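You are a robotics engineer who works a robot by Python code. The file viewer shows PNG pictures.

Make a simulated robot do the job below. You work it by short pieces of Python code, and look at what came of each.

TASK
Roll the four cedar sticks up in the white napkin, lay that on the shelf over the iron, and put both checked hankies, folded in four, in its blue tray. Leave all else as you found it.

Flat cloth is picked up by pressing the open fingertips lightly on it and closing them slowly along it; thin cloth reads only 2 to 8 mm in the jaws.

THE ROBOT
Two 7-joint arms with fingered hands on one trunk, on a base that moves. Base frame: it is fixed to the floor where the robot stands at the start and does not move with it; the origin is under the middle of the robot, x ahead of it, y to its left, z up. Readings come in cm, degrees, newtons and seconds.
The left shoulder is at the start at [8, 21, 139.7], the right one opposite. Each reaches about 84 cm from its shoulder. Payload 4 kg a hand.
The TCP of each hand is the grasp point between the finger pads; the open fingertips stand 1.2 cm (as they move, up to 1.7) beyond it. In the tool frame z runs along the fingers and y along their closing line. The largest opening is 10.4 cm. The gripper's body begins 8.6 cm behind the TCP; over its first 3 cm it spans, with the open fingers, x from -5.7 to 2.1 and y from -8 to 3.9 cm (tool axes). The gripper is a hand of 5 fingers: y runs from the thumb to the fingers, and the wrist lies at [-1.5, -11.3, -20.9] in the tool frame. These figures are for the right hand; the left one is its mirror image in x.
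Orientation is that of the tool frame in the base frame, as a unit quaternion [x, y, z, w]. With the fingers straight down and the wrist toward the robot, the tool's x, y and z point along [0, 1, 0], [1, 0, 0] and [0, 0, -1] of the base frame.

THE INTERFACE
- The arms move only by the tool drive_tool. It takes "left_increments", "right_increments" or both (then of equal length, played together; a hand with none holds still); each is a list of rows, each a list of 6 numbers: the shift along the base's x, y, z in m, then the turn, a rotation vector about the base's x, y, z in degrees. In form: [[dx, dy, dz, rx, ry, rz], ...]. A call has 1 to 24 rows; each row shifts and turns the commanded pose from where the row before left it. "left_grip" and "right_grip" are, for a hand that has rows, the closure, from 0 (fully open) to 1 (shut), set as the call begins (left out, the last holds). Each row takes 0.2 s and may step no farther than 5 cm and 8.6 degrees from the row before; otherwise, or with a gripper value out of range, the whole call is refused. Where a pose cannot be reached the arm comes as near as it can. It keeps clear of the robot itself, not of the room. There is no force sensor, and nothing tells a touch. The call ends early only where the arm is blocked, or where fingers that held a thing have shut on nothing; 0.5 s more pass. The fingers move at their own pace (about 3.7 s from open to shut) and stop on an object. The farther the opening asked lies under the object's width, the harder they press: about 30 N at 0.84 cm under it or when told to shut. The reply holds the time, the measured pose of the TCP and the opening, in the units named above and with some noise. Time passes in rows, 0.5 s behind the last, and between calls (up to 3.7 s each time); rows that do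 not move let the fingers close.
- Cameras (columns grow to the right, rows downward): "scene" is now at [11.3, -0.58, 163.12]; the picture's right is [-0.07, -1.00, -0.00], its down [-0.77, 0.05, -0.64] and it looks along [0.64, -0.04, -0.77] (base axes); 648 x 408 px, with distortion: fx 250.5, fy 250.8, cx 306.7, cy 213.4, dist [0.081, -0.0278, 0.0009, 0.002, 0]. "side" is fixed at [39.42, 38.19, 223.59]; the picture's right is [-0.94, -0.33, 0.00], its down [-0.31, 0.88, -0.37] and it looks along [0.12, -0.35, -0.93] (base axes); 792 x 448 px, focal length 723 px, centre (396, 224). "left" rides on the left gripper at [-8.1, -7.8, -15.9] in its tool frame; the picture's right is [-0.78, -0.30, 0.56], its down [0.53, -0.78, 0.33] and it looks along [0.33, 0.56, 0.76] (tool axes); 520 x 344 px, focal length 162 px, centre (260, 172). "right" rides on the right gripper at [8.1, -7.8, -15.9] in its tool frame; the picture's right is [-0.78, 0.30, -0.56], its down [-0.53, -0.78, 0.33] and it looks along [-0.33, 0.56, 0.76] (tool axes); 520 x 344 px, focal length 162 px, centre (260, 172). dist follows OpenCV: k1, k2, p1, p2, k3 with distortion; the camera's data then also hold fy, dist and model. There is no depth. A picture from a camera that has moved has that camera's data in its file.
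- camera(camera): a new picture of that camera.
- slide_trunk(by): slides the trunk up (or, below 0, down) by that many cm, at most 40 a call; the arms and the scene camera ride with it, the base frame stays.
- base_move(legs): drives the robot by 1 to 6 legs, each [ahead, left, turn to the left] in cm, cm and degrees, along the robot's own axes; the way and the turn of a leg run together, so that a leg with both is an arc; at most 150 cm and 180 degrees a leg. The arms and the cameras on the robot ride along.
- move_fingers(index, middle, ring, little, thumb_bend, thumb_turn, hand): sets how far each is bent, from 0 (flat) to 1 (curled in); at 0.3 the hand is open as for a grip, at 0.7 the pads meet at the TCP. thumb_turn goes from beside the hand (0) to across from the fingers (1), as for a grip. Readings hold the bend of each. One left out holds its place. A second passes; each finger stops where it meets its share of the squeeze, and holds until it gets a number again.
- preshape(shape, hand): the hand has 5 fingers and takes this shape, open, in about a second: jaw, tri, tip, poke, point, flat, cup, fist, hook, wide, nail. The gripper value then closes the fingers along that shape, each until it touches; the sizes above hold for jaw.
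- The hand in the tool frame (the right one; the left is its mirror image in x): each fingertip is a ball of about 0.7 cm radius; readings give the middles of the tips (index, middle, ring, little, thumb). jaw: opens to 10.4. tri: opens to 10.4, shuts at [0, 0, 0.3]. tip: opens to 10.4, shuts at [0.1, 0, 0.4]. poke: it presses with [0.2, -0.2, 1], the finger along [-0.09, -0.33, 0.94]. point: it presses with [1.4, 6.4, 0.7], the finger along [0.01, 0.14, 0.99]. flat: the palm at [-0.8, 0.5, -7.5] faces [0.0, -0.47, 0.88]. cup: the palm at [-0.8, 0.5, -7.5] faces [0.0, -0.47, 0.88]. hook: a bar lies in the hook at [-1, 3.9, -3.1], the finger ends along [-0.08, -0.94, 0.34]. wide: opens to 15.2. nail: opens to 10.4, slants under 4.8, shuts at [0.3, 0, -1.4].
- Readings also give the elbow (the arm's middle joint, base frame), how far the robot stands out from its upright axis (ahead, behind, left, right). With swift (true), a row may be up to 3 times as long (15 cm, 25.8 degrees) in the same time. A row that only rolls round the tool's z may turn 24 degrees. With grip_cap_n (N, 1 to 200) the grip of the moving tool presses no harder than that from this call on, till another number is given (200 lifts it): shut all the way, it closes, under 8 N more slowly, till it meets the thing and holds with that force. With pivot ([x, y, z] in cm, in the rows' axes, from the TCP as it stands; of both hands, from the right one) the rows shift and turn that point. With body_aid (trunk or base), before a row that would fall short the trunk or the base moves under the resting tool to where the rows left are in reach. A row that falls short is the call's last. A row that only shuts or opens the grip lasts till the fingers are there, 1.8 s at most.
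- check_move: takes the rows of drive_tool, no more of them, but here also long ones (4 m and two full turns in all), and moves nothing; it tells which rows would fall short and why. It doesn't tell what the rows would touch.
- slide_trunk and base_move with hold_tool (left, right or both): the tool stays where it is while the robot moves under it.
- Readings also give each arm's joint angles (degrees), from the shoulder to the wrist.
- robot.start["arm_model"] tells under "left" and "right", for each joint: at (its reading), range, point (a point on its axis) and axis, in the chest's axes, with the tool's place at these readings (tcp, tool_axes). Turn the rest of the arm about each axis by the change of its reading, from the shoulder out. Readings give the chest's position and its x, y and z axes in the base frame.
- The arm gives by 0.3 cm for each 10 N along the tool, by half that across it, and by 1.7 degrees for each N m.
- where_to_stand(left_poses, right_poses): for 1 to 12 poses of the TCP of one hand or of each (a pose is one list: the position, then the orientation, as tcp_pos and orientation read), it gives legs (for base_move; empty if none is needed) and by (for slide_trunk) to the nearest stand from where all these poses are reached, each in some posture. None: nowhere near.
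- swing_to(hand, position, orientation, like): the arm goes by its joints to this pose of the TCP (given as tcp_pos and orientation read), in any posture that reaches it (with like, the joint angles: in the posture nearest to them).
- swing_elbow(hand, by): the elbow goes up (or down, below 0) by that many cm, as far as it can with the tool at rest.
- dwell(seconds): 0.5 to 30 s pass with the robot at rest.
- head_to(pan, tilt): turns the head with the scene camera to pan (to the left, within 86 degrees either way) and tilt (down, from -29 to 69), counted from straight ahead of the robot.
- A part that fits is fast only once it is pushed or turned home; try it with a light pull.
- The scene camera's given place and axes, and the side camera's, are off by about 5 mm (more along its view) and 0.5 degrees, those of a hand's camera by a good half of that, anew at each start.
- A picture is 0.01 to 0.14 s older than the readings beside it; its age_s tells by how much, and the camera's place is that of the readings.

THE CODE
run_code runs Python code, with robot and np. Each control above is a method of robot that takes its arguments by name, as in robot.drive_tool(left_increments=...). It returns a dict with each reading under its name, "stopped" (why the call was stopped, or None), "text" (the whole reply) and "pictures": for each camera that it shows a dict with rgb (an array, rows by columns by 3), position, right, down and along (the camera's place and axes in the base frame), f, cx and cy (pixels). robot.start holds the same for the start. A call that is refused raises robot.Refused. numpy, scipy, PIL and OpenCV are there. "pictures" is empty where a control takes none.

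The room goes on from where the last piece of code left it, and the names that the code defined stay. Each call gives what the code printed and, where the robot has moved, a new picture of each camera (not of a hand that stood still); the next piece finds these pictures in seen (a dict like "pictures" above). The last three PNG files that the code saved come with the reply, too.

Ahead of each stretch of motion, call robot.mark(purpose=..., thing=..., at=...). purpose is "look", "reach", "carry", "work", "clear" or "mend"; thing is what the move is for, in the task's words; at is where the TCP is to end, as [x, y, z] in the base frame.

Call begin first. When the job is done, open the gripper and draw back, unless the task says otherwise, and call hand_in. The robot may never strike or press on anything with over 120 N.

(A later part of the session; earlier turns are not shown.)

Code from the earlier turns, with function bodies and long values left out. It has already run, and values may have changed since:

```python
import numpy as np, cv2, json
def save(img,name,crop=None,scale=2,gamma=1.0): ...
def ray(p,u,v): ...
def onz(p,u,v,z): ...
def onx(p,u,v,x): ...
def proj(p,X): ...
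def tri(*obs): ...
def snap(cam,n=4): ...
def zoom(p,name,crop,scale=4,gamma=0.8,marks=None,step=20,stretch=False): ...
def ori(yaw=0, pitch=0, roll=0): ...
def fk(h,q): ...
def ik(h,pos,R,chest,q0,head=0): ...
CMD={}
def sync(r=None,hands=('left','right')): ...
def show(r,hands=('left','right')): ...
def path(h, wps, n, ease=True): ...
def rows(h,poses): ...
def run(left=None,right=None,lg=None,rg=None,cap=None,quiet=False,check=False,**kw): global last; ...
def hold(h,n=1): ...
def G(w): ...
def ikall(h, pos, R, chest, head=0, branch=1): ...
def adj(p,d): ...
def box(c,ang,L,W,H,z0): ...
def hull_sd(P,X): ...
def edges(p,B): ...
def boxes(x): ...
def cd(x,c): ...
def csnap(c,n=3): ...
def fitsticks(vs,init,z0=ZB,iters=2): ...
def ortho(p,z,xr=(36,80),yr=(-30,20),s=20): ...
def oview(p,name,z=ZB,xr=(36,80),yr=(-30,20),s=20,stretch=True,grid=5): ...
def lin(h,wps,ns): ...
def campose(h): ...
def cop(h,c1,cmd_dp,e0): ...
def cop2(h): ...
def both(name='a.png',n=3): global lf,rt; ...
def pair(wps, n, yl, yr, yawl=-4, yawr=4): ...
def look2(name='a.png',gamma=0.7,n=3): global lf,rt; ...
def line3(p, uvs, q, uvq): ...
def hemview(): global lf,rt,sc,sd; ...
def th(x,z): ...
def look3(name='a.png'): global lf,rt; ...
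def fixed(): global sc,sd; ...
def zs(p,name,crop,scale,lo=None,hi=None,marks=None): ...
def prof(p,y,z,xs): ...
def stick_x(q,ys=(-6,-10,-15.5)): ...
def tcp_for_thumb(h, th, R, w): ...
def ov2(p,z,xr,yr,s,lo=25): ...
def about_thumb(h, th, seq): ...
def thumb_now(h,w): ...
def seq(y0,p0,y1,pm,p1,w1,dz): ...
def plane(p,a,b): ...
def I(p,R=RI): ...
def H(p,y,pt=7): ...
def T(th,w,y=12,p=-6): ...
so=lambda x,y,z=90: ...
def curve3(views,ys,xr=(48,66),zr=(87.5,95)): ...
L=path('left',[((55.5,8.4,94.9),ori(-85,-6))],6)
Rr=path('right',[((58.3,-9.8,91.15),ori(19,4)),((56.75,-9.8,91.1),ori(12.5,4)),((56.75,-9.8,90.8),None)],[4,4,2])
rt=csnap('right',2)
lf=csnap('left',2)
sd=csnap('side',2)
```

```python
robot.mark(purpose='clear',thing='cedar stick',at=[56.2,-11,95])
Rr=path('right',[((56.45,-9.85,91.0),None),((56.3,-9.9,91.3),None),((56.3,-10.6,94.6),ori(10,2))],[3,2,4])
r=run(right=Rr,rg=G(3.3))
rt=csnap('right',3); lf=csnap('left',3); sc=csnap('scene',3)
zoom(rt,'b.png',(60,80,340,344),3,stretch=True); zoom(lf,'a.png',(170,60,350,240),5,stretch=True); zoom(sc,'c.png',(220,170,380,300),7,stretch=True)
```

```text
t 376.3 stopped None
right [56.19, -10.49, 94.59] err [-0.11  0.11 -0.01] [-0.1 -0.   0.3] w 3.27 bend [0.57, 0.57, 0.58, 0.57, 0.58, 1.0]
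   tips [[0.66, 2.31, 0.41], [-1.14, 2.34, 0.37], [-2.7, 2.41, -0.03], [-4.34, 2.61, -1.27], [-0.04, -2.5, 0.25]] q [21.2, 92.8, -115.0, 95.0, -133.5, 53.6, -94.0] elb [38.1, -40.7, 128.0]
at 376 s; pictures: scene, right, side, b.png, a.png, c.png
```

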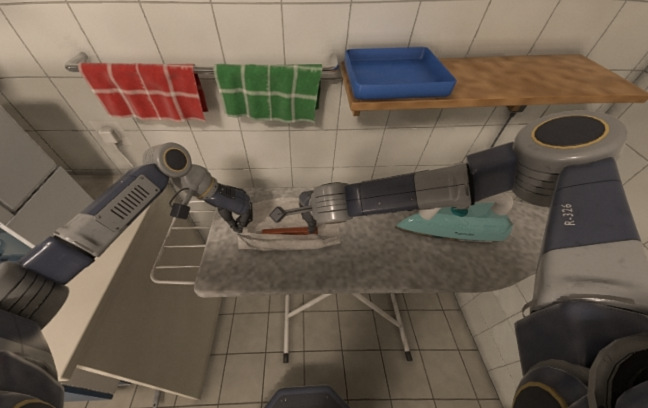

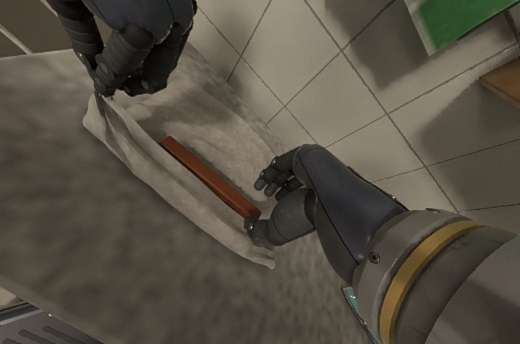

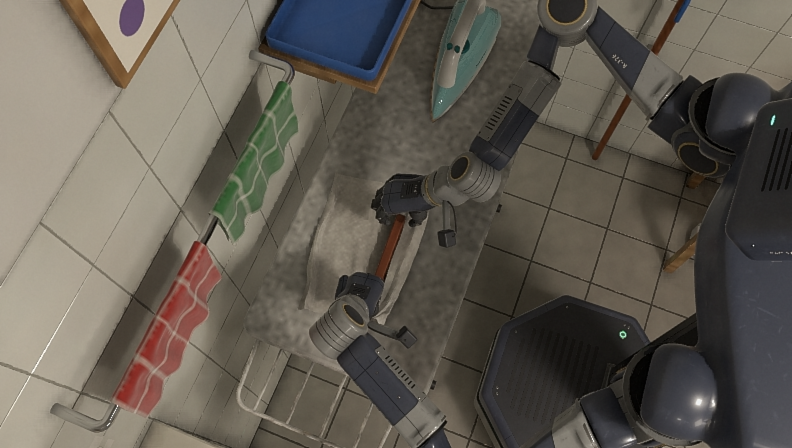

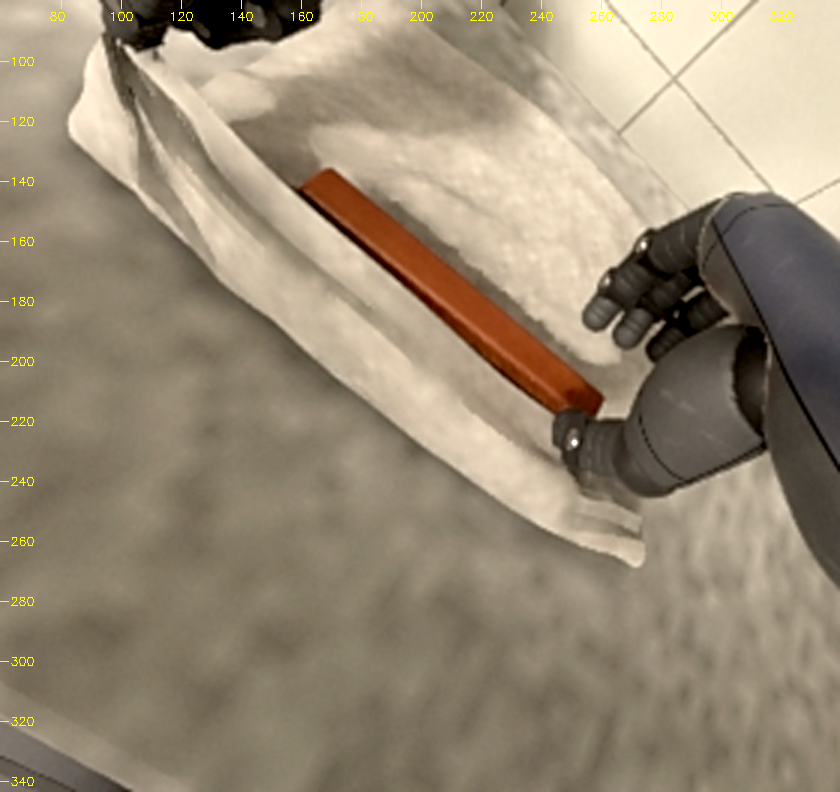

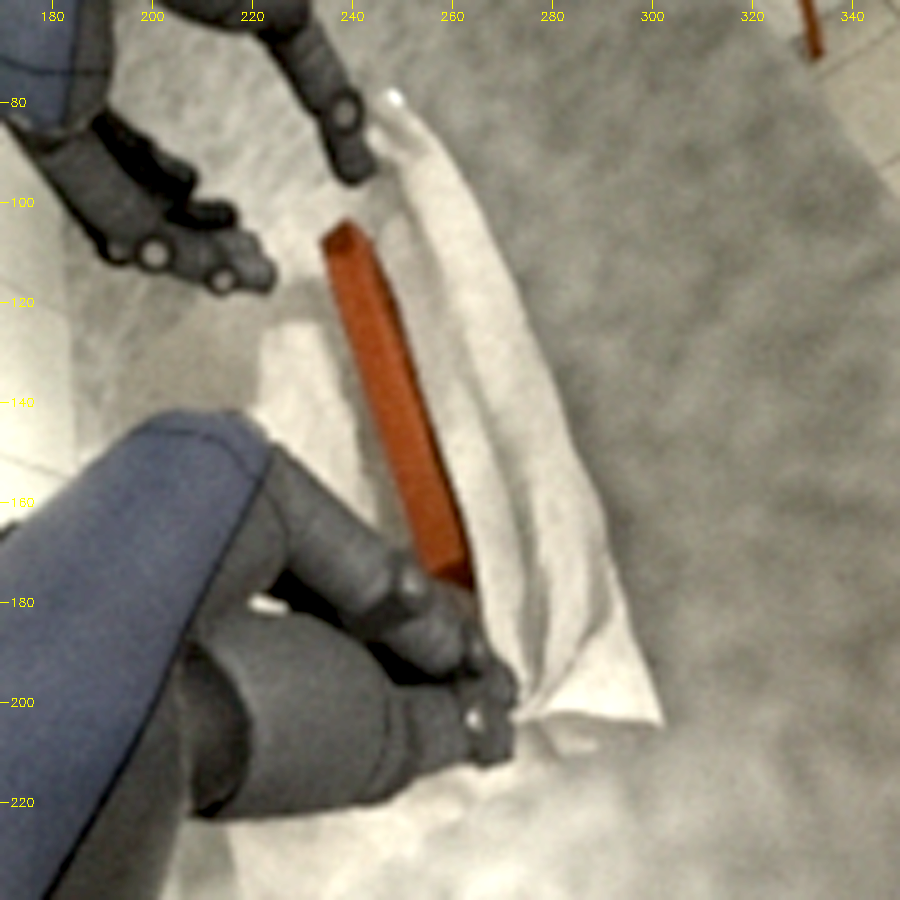

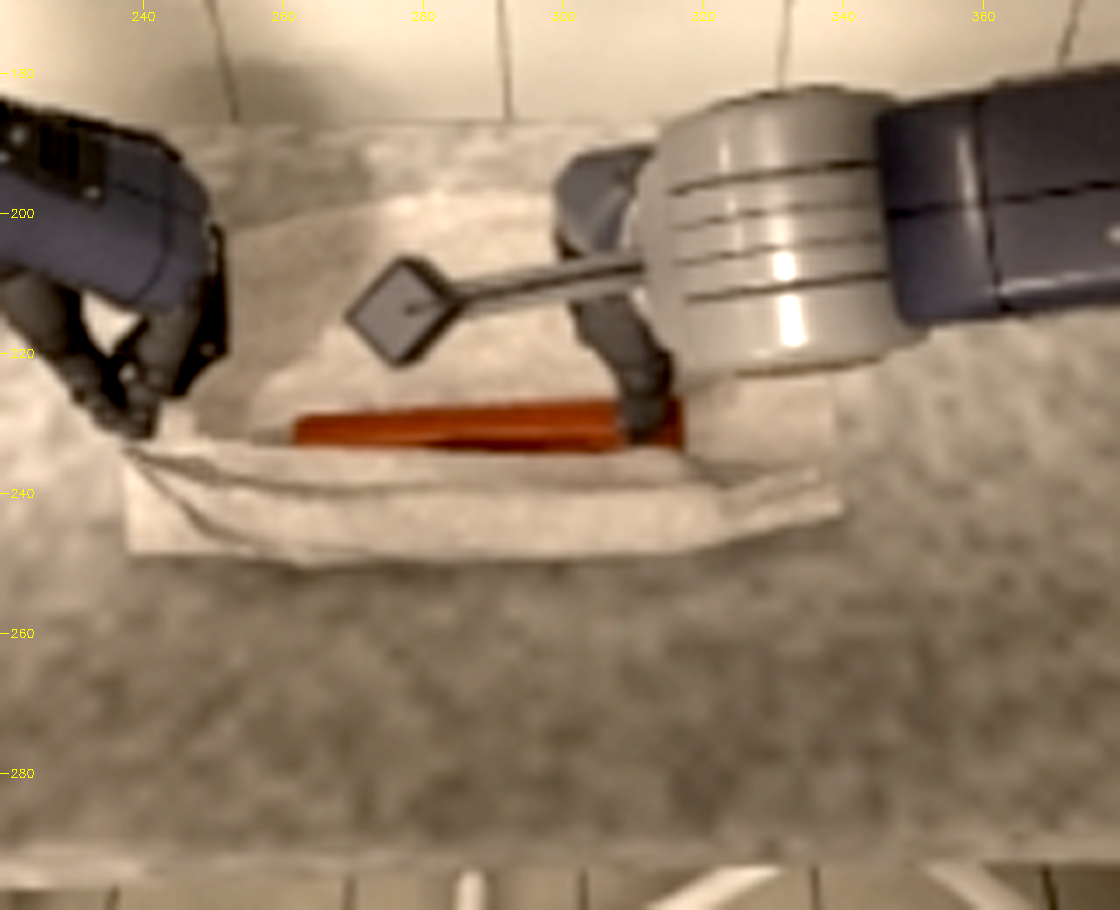

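```python
rt=csnap('right',8); lf=csnap('left',8); sc=csnap('scene',6); sd=csnap('side',6)
zoom(rt,'b.png',(130,115,300,285),6,stretch=True,gamma=1,step=10); zoom(lf,'a.png',(215,65,315,215),7,stretch=True,gamma=1,step=10); oview(sd,'c.png',90,(48,64),(-23,10),34,True,2)
zoom(sc,'d.png',(280,210,350,255),14,stretch=True,step=10)
```

```text
at 376 s; pictures: a.png, c.png, d.png
```

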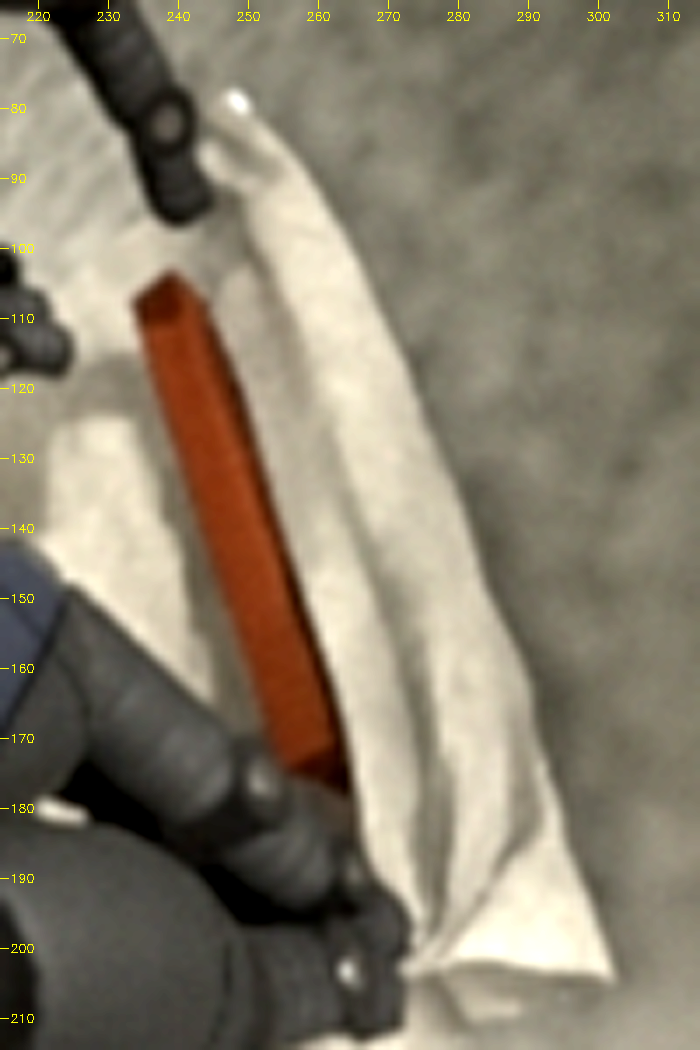

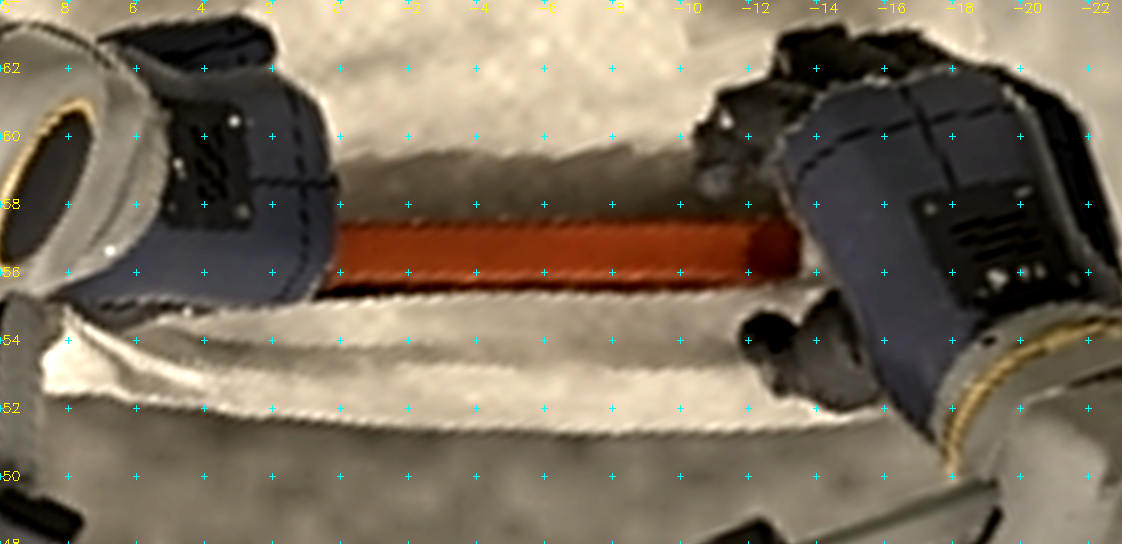

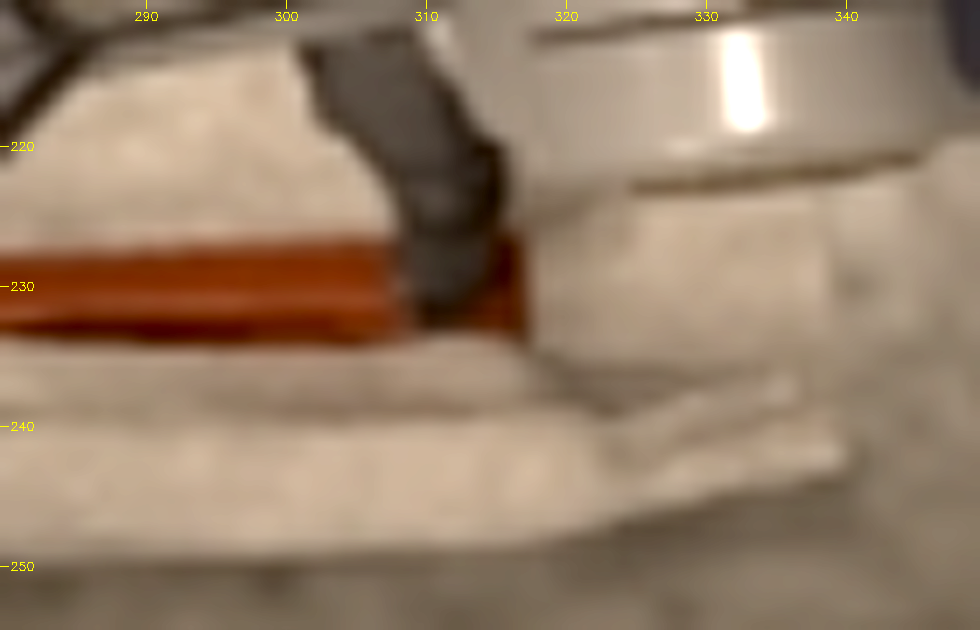

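```python
robot.mark(purpose='work',thing='cedar stick: nudge under the flap',at=[52.5,-4.8,90.8])
L=path('left',[((55.2,10.0,94.6),ori(-85,-4)),(None,None)],[6,6])
Rr=path('right',[((54.7,-5.0,95.0),ori(3,0)),((54.5,-4.8,90.8),ori(2,0))],[8,4])
c=run(left=L,right=Rr,check=True)
if 'every row' in c['text']:
    r=run(left=L,right=Rr,rg=G(8.0))
    rt=csnap('right',3); lf=csnap('left',3); sc=csnap('scene',3); sd=csnap('side',3)
    zoom(rt,'b.png',(100,80,380,344),3,stretch=True); zoom(lf,'a.png',(170,60,350,240),5,stretch=True); oview(sd,'c.png',90.7,(48,64),(-23,10),34,True,2)
```

```text
left rows 12 max step 0.41 0.33
right rows 12 max step 1.45 0.91
every row is in reach
left fingertips at the last pose, as now bent (base frame): [[54.4, 9.6, 94.2], [56.0, 9.9, 94.1], [57.9, 10.3, 94.5], [59.4, 10.1, 95.8], [55.0, 10.6, 94.2]]
right fingertips at the last pose, as now bent (base frame): [[56.7, -4.1, 90.4], [56.8, -5.8, 90.4], [56.9, -7.4, 90.8], [57.2, -9.0, 92.0], [51.9, -4.9, 90.5]]
t 379.0 stopped None
left [55.09, 9.99, 94.57] err [-0.11 -0.01 -0.03] [-0.1  0.   0.1] w 0.0 bend [0.69, 0.71, 0.72, 0.72, 0.7, 1.0]
   tips [[-0.68, 0.28, 0.43], [0.92, 0.16, 0.53], [2.84, -0.12, 0.09], [4.28, 0.25, -1.22], [-0.01, -0.57, 0.32]] q [43.9, 64.7, -75.0, 73.4, 90.1, -79.3, -61.4] elb [29.1, 34.0, 112.4]
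right [54.41, -4.67, 90.79] err [-0.09  0.13 -0.01] [0.1 0.2 0.4] w 8.21 bend [0.39, 0.4, 0.39, 0.39, 0.38, 0.99]
   tips [[0.63, 4.71, 0.46], [-1.11, 4.68, 0.43], [-2.68, 4.68, 0.05], [-4.25, 4.76, -1.51], [-0.01, -4.76, 0.31]] q [7.4, 86.6, -115.4, 86.8, -133.8, 62.8, -82.8] elb [40.4, -33.8, 124.7]
at 379 s; pictures: scene, right, left, side, b.png, a.png, c.png
```

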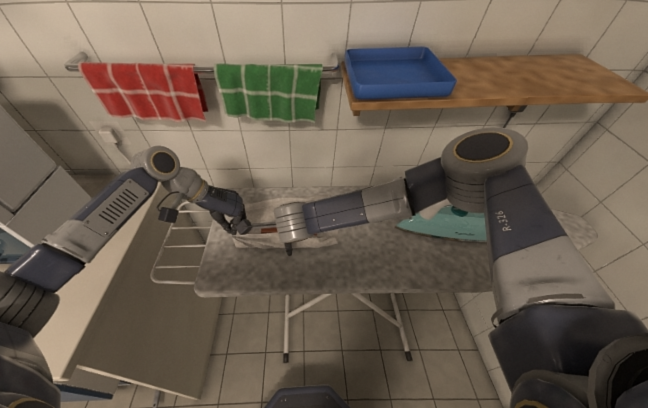

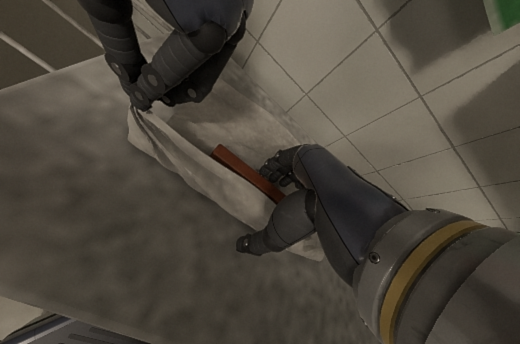

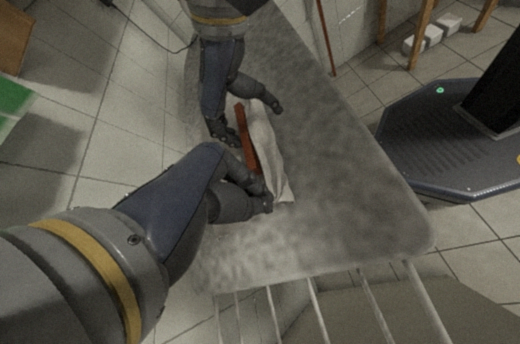

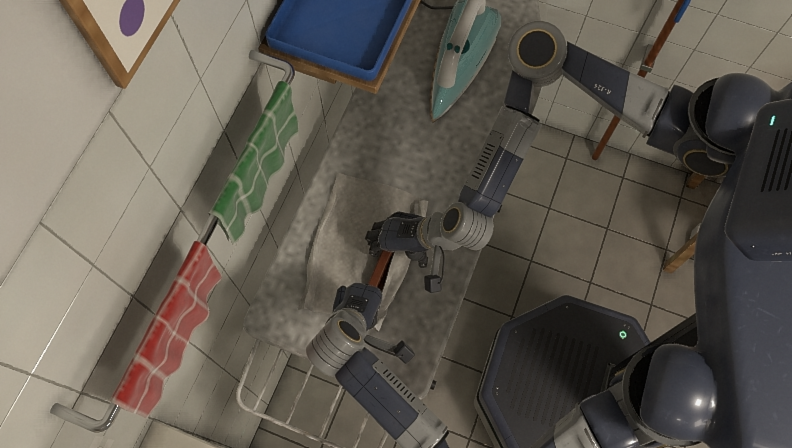

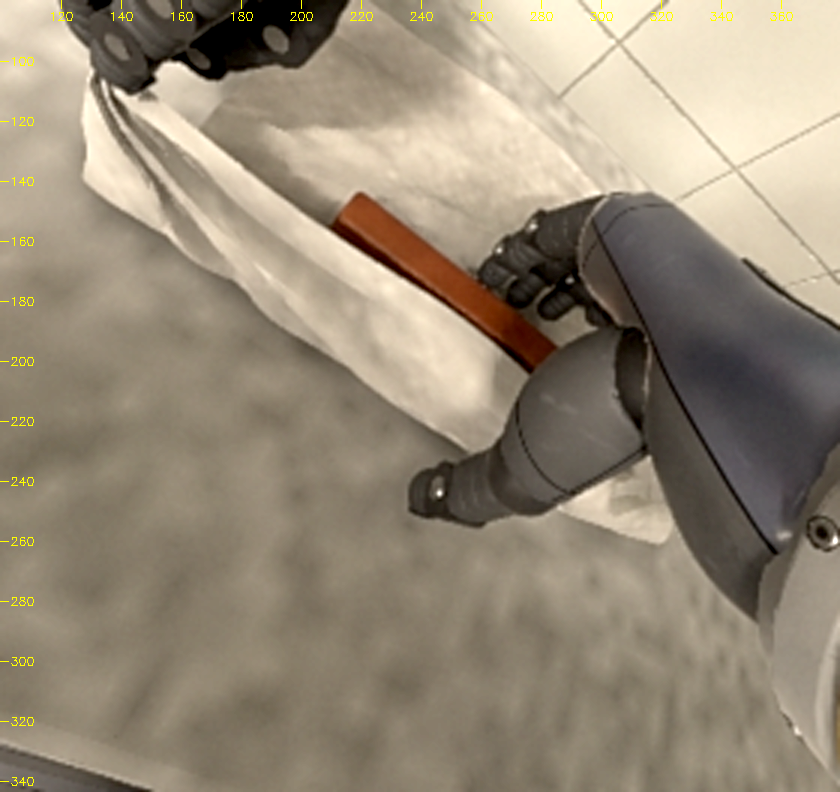

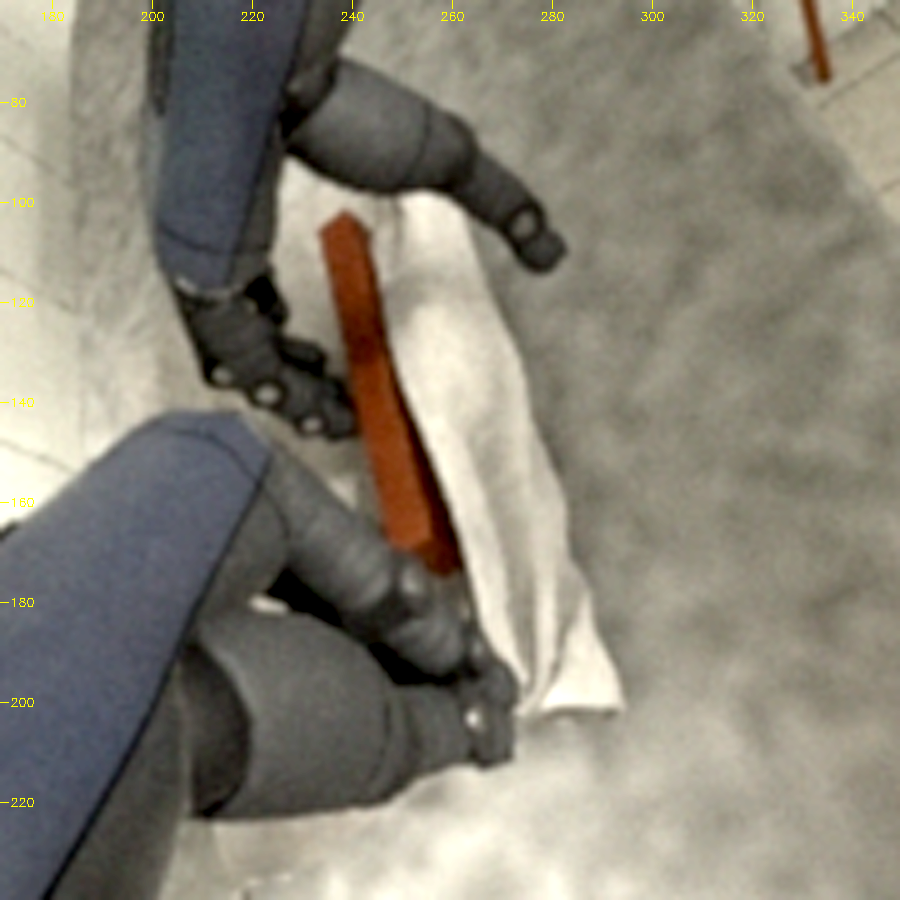

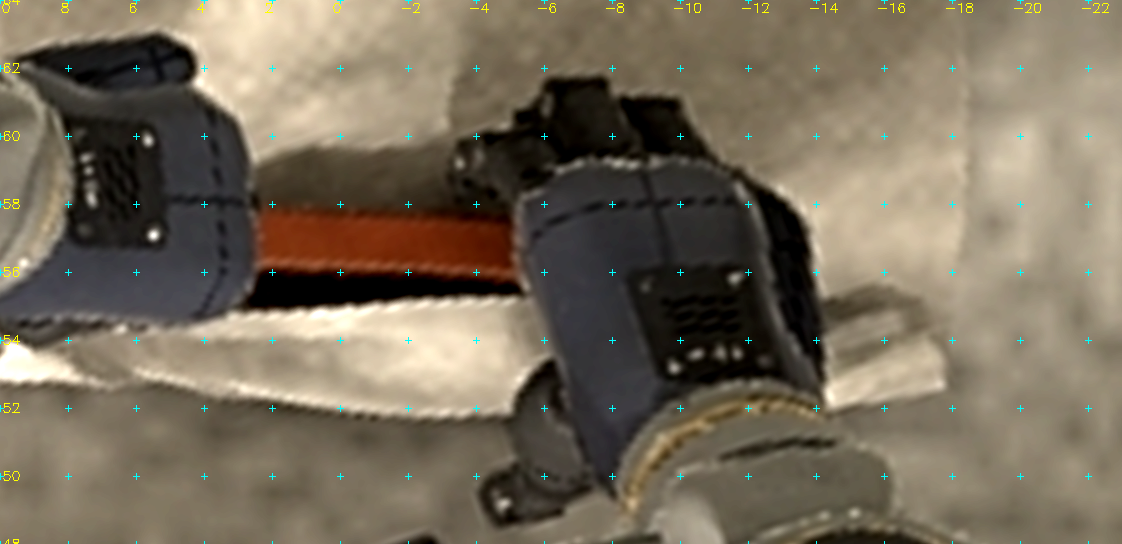

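```python
so=lambda x,y,z=90.7: tuple(proj(sd,np.array([[x,y,z]]))[0])
print('flap edge',curve3([(rt,[(150,111),(180,134),(210,156.5),(228,167.5),(245,179),(262,191),(277,204)]),(sd,[so(54.7,3),so(54.95,0),so(55.25,-3),so(55.35,-5.3),so(55.4,-12)]),(lf,[(244.5,108),(246.5,124),(251,141),(260,162),(264,178)])],[2,0,-2,-4,-6,-8,-10]))
print('D far top',curve3([(rt,[(220,143.5),(285,196)]),(sd,[so(57.85,2.2),so(57.6,-4.5)]),(lf,[(233.5,106),(246.5,168)])],[2,-3,-8]))
zoom(rt,'b.png',(190,130,300,240),9,stretch=True,gamma=1,step=10); zoom(lf,'a.png',(220,90,300,200),9,stretch=True,gamma=1,step=10)
```

```text
flap edge [([54.6, 2.0, 92.9], 0.12), ([54.8, 0.0, 92.75], 0.14), ([55.0, -2.0, 92.4], 0.08), ([55.15, -4.0, 92.05], 0.02), ([55.25, -6.0, 91.55], 0.02), ([55.75, -8.0, 90.1], 0.45), ([56.75, -10.0, 87.7], 1.41)]
D far top [([57.8, 2.0, 91.15], 0.16), ([57.65, -3.0, 90.9], 0.14), ([59.05, -8.0, 87.5], 2.6)]
at 379 s; pictures: b.png, a.png
```

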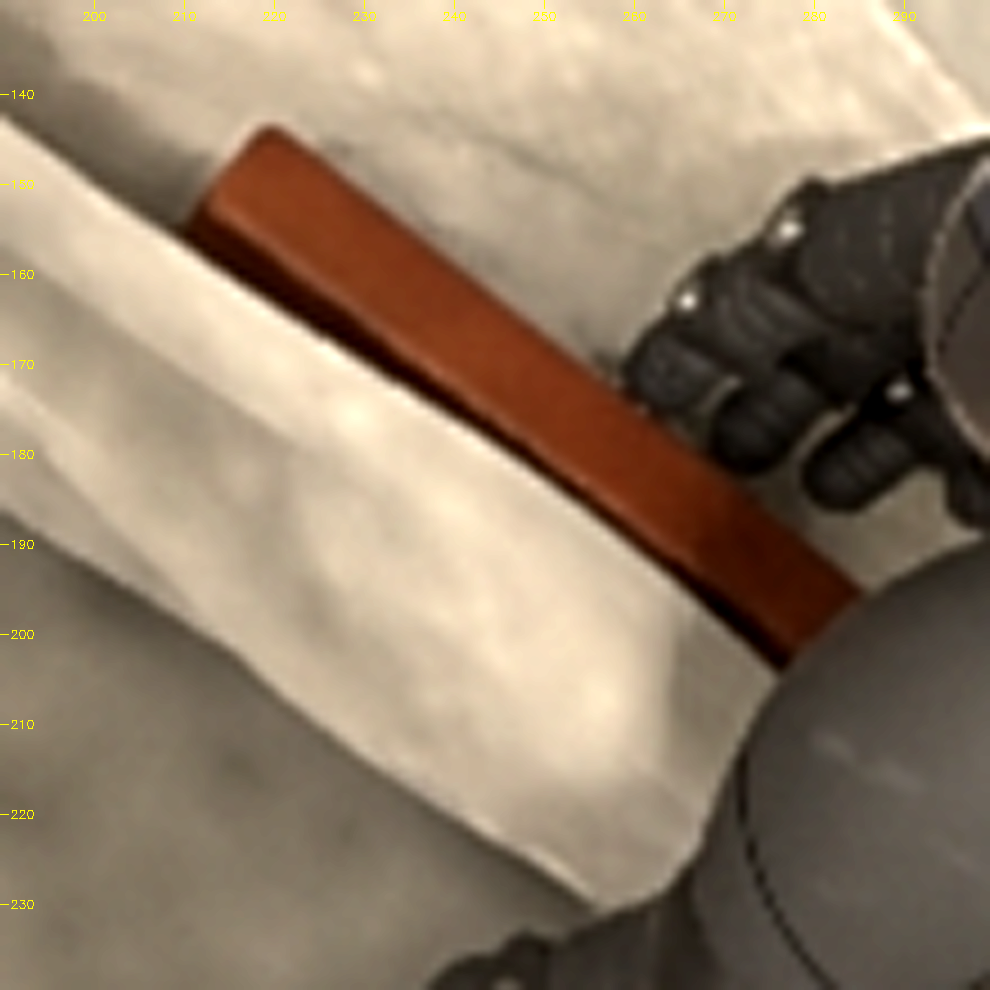

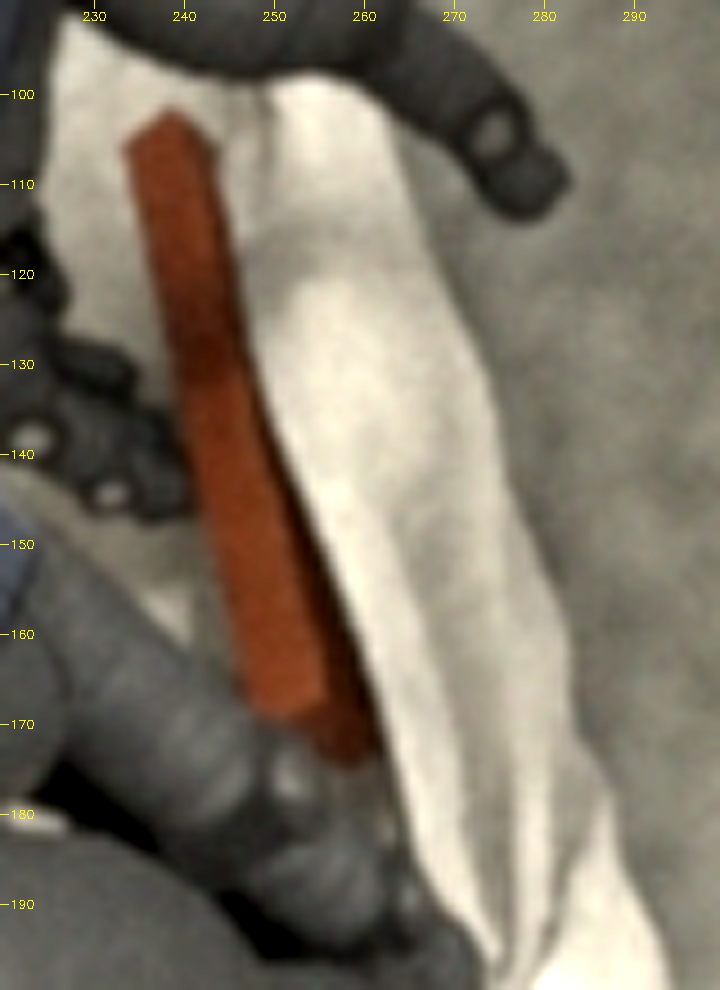

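```python
r=run(right=lin('right',[((52.2,-4.9,90.85),ori(3,0))],[7]),quiet=True)
Rr=path('right',[((54.6,-4.9,91.0),None),((55.2,-5.2,95.0),None),((56,-8,96.5),ori(6,0))],[3,4,3])
L=path('left',[((56.8,9.8,93.4),ori(-85,-2)),((57.8,9.0,91.2),ori(-85,0))],[5,5])
robot.mark(purpose='work',thing='white napkin: near flap over the sticks',at=[57.8,9,91.2])
r=run(left=L,right=Rr)
rt=csnap('right',2); lf=csnap('left',2); sc=csnap('scene',2)
zoom(rt,'b.png',(100,80,380,344),3,stretch=True); zoom(lf,'a.png',(170,60,350,240),5,stretch=True); zoom(sc,'c.png',(220,170,380,300),7,stretch=True)
```

```text
t 383.2 stopped None
left [57.72, 8.95, 91.18] err [-0.08 -0.05 -0.02] [-0.   0.1  0. ] w 0.0 bend [0.69, 0.71, 0.72, 0.72, 0.7, 1.0]
   tips [[-0.68, 0.28, 0.43], [0.92, 0.16, 0.53], [2.84, -0.12, 0.09], [4.28, 0.25, -1.22], [-0.01, -0.57, 0.32]] q [39.0, 61.3, -73.0, 62.2, 91.5, -75.9, -70.3] elb [30.1, 31.7, 111.1]
right [55.81, -7.95, 96.53] err [-0.19  0.05  0.03] [-0.   0.2 -0.1] w 8.13 bend [0.39, 0.39, 0.39, 0.39, 0.38, 0.99]
   tips [[0.63, 4.71, 0.46], [-1.11, 4.68, 0.43], [-2.68, 4.68, 0.05], [-4.25, 4.76, -1.51], [-0.01, -4.76, 0.31]] q [15.9, 93.6, -111.2, 92.2, -127.1, 60.6, -93.2] elb [39.1, -38.1, 128.6]
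at 383 s; pictures: scene, right, left, side, b.png, a.png, c.png
```

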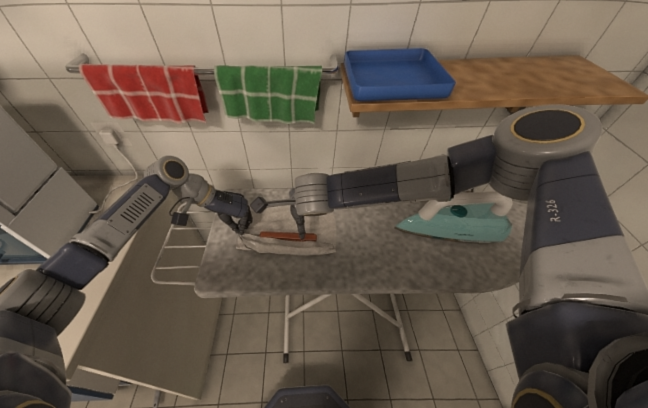

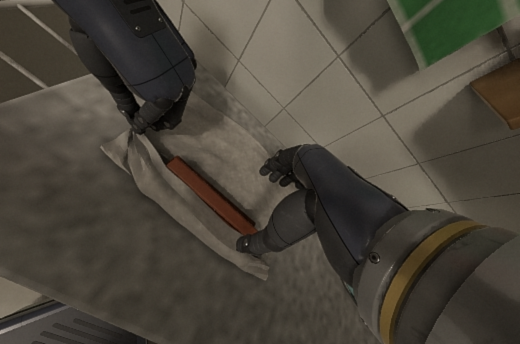

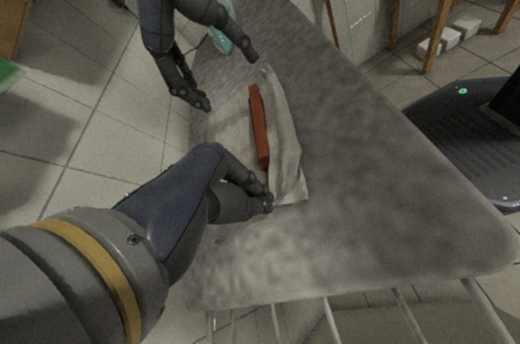

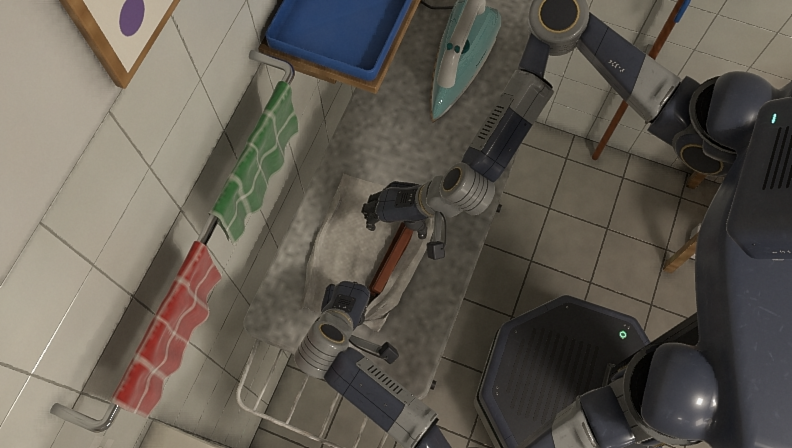

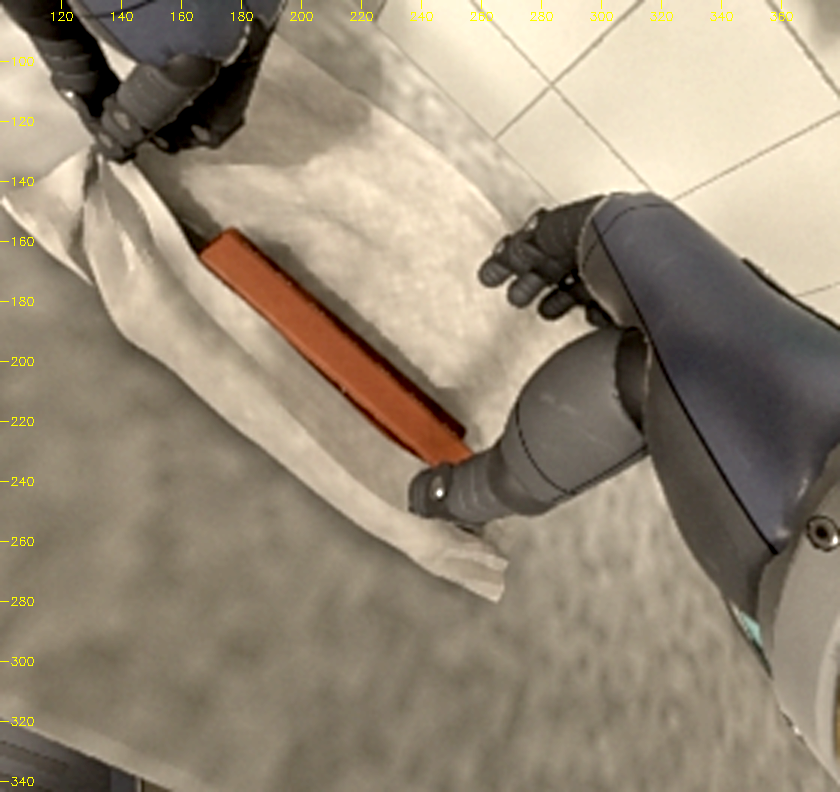

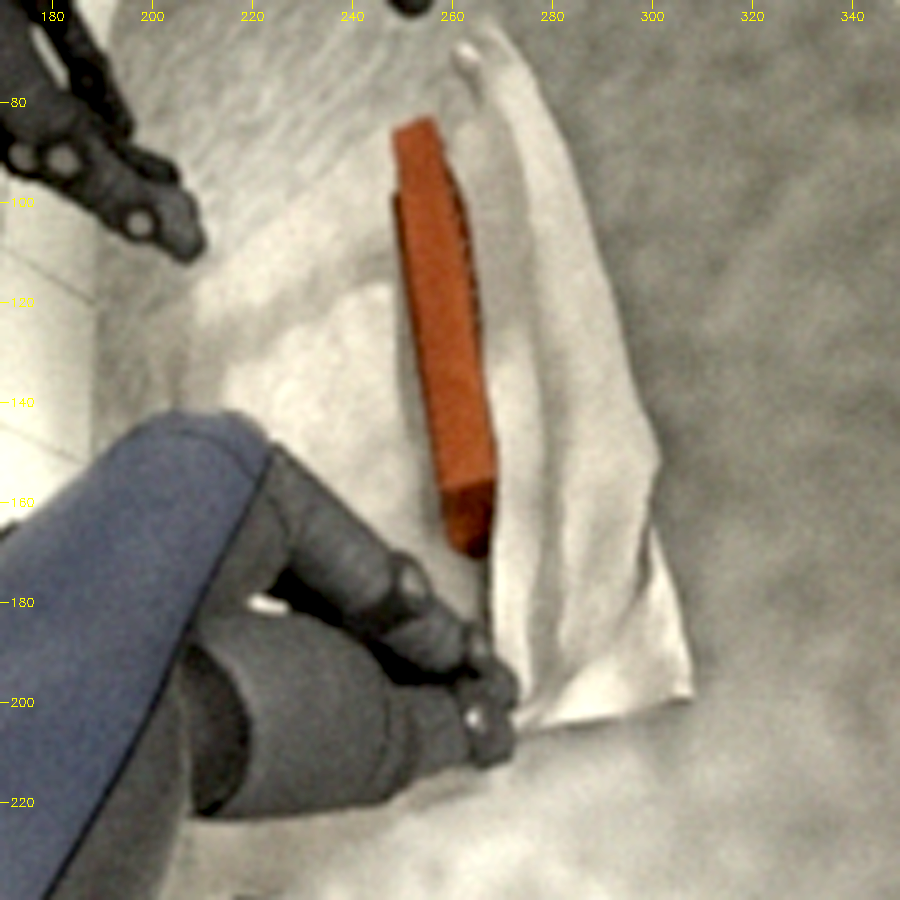

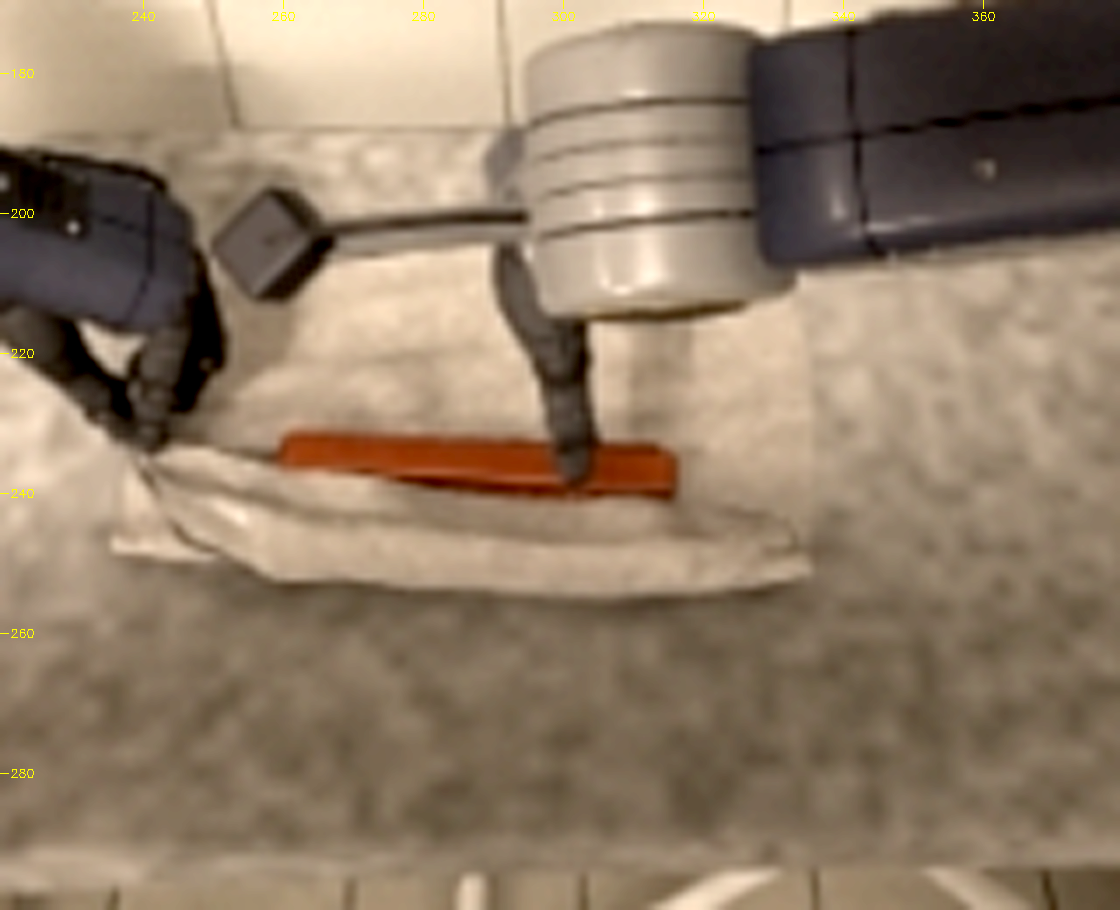

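```python
fixed()
print(CMD['left'][0],CMD['right'][0])
```

```text
[57.8  9.  91.2] [56.  -8.  96.5]
at 383 s; pictures: b.png, c.png
```

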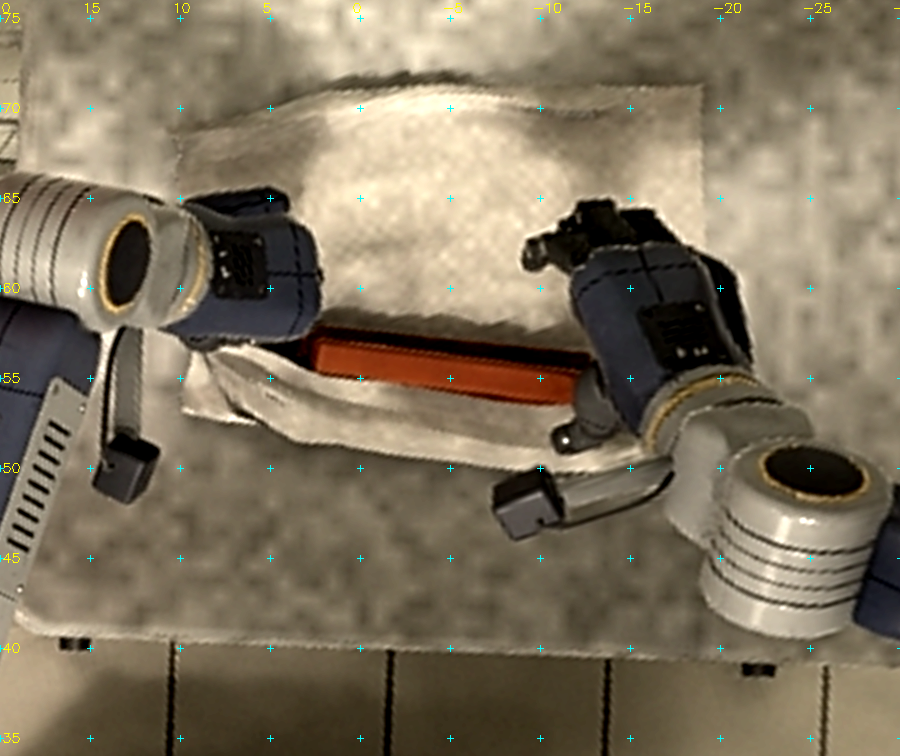

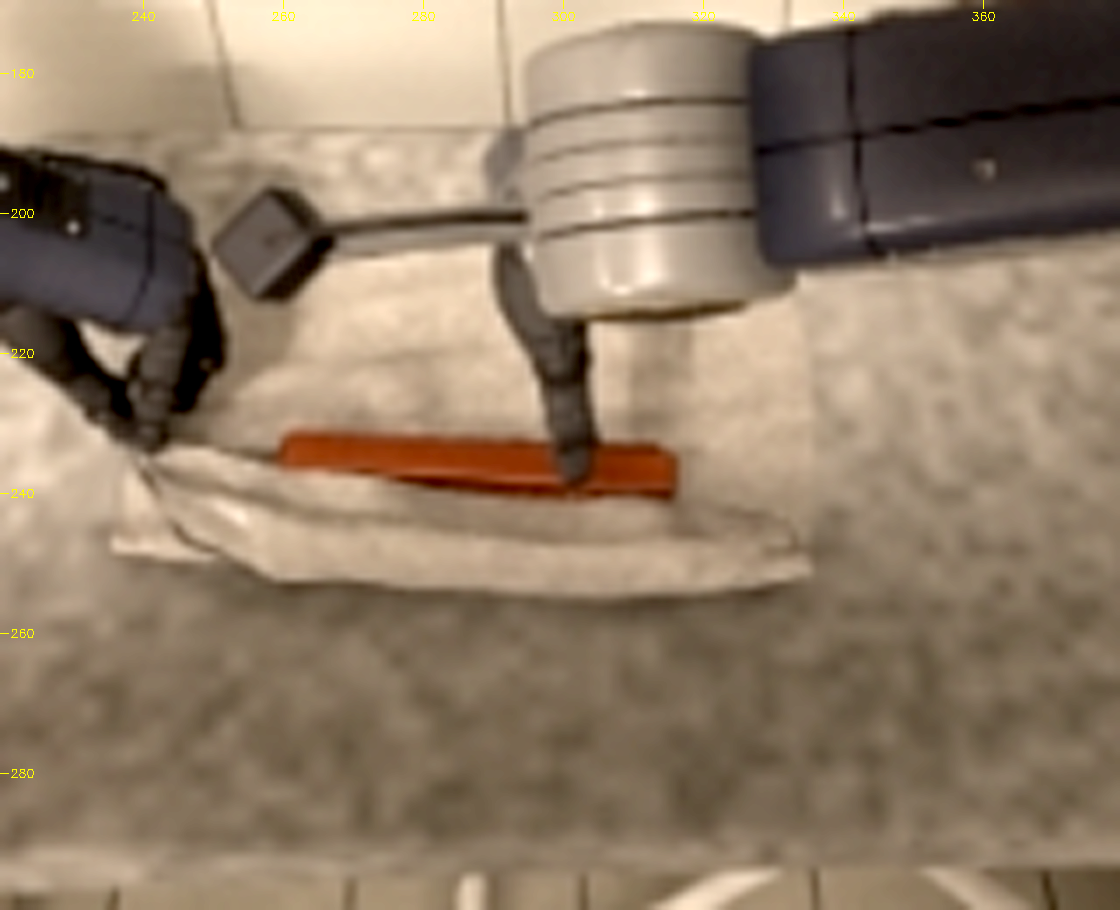

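```python
lf=csnap('left',3); rt=csnap('right',3)
zoom(lf,'a.png',(100,0,520,344),3,stretch=True,gamma=.7)
zoom(rt,'b.png',(0,0,420,344),3,stretch=True,gamma=.7)
```

```text
at 383 s; pictures: a.png, b.png
```

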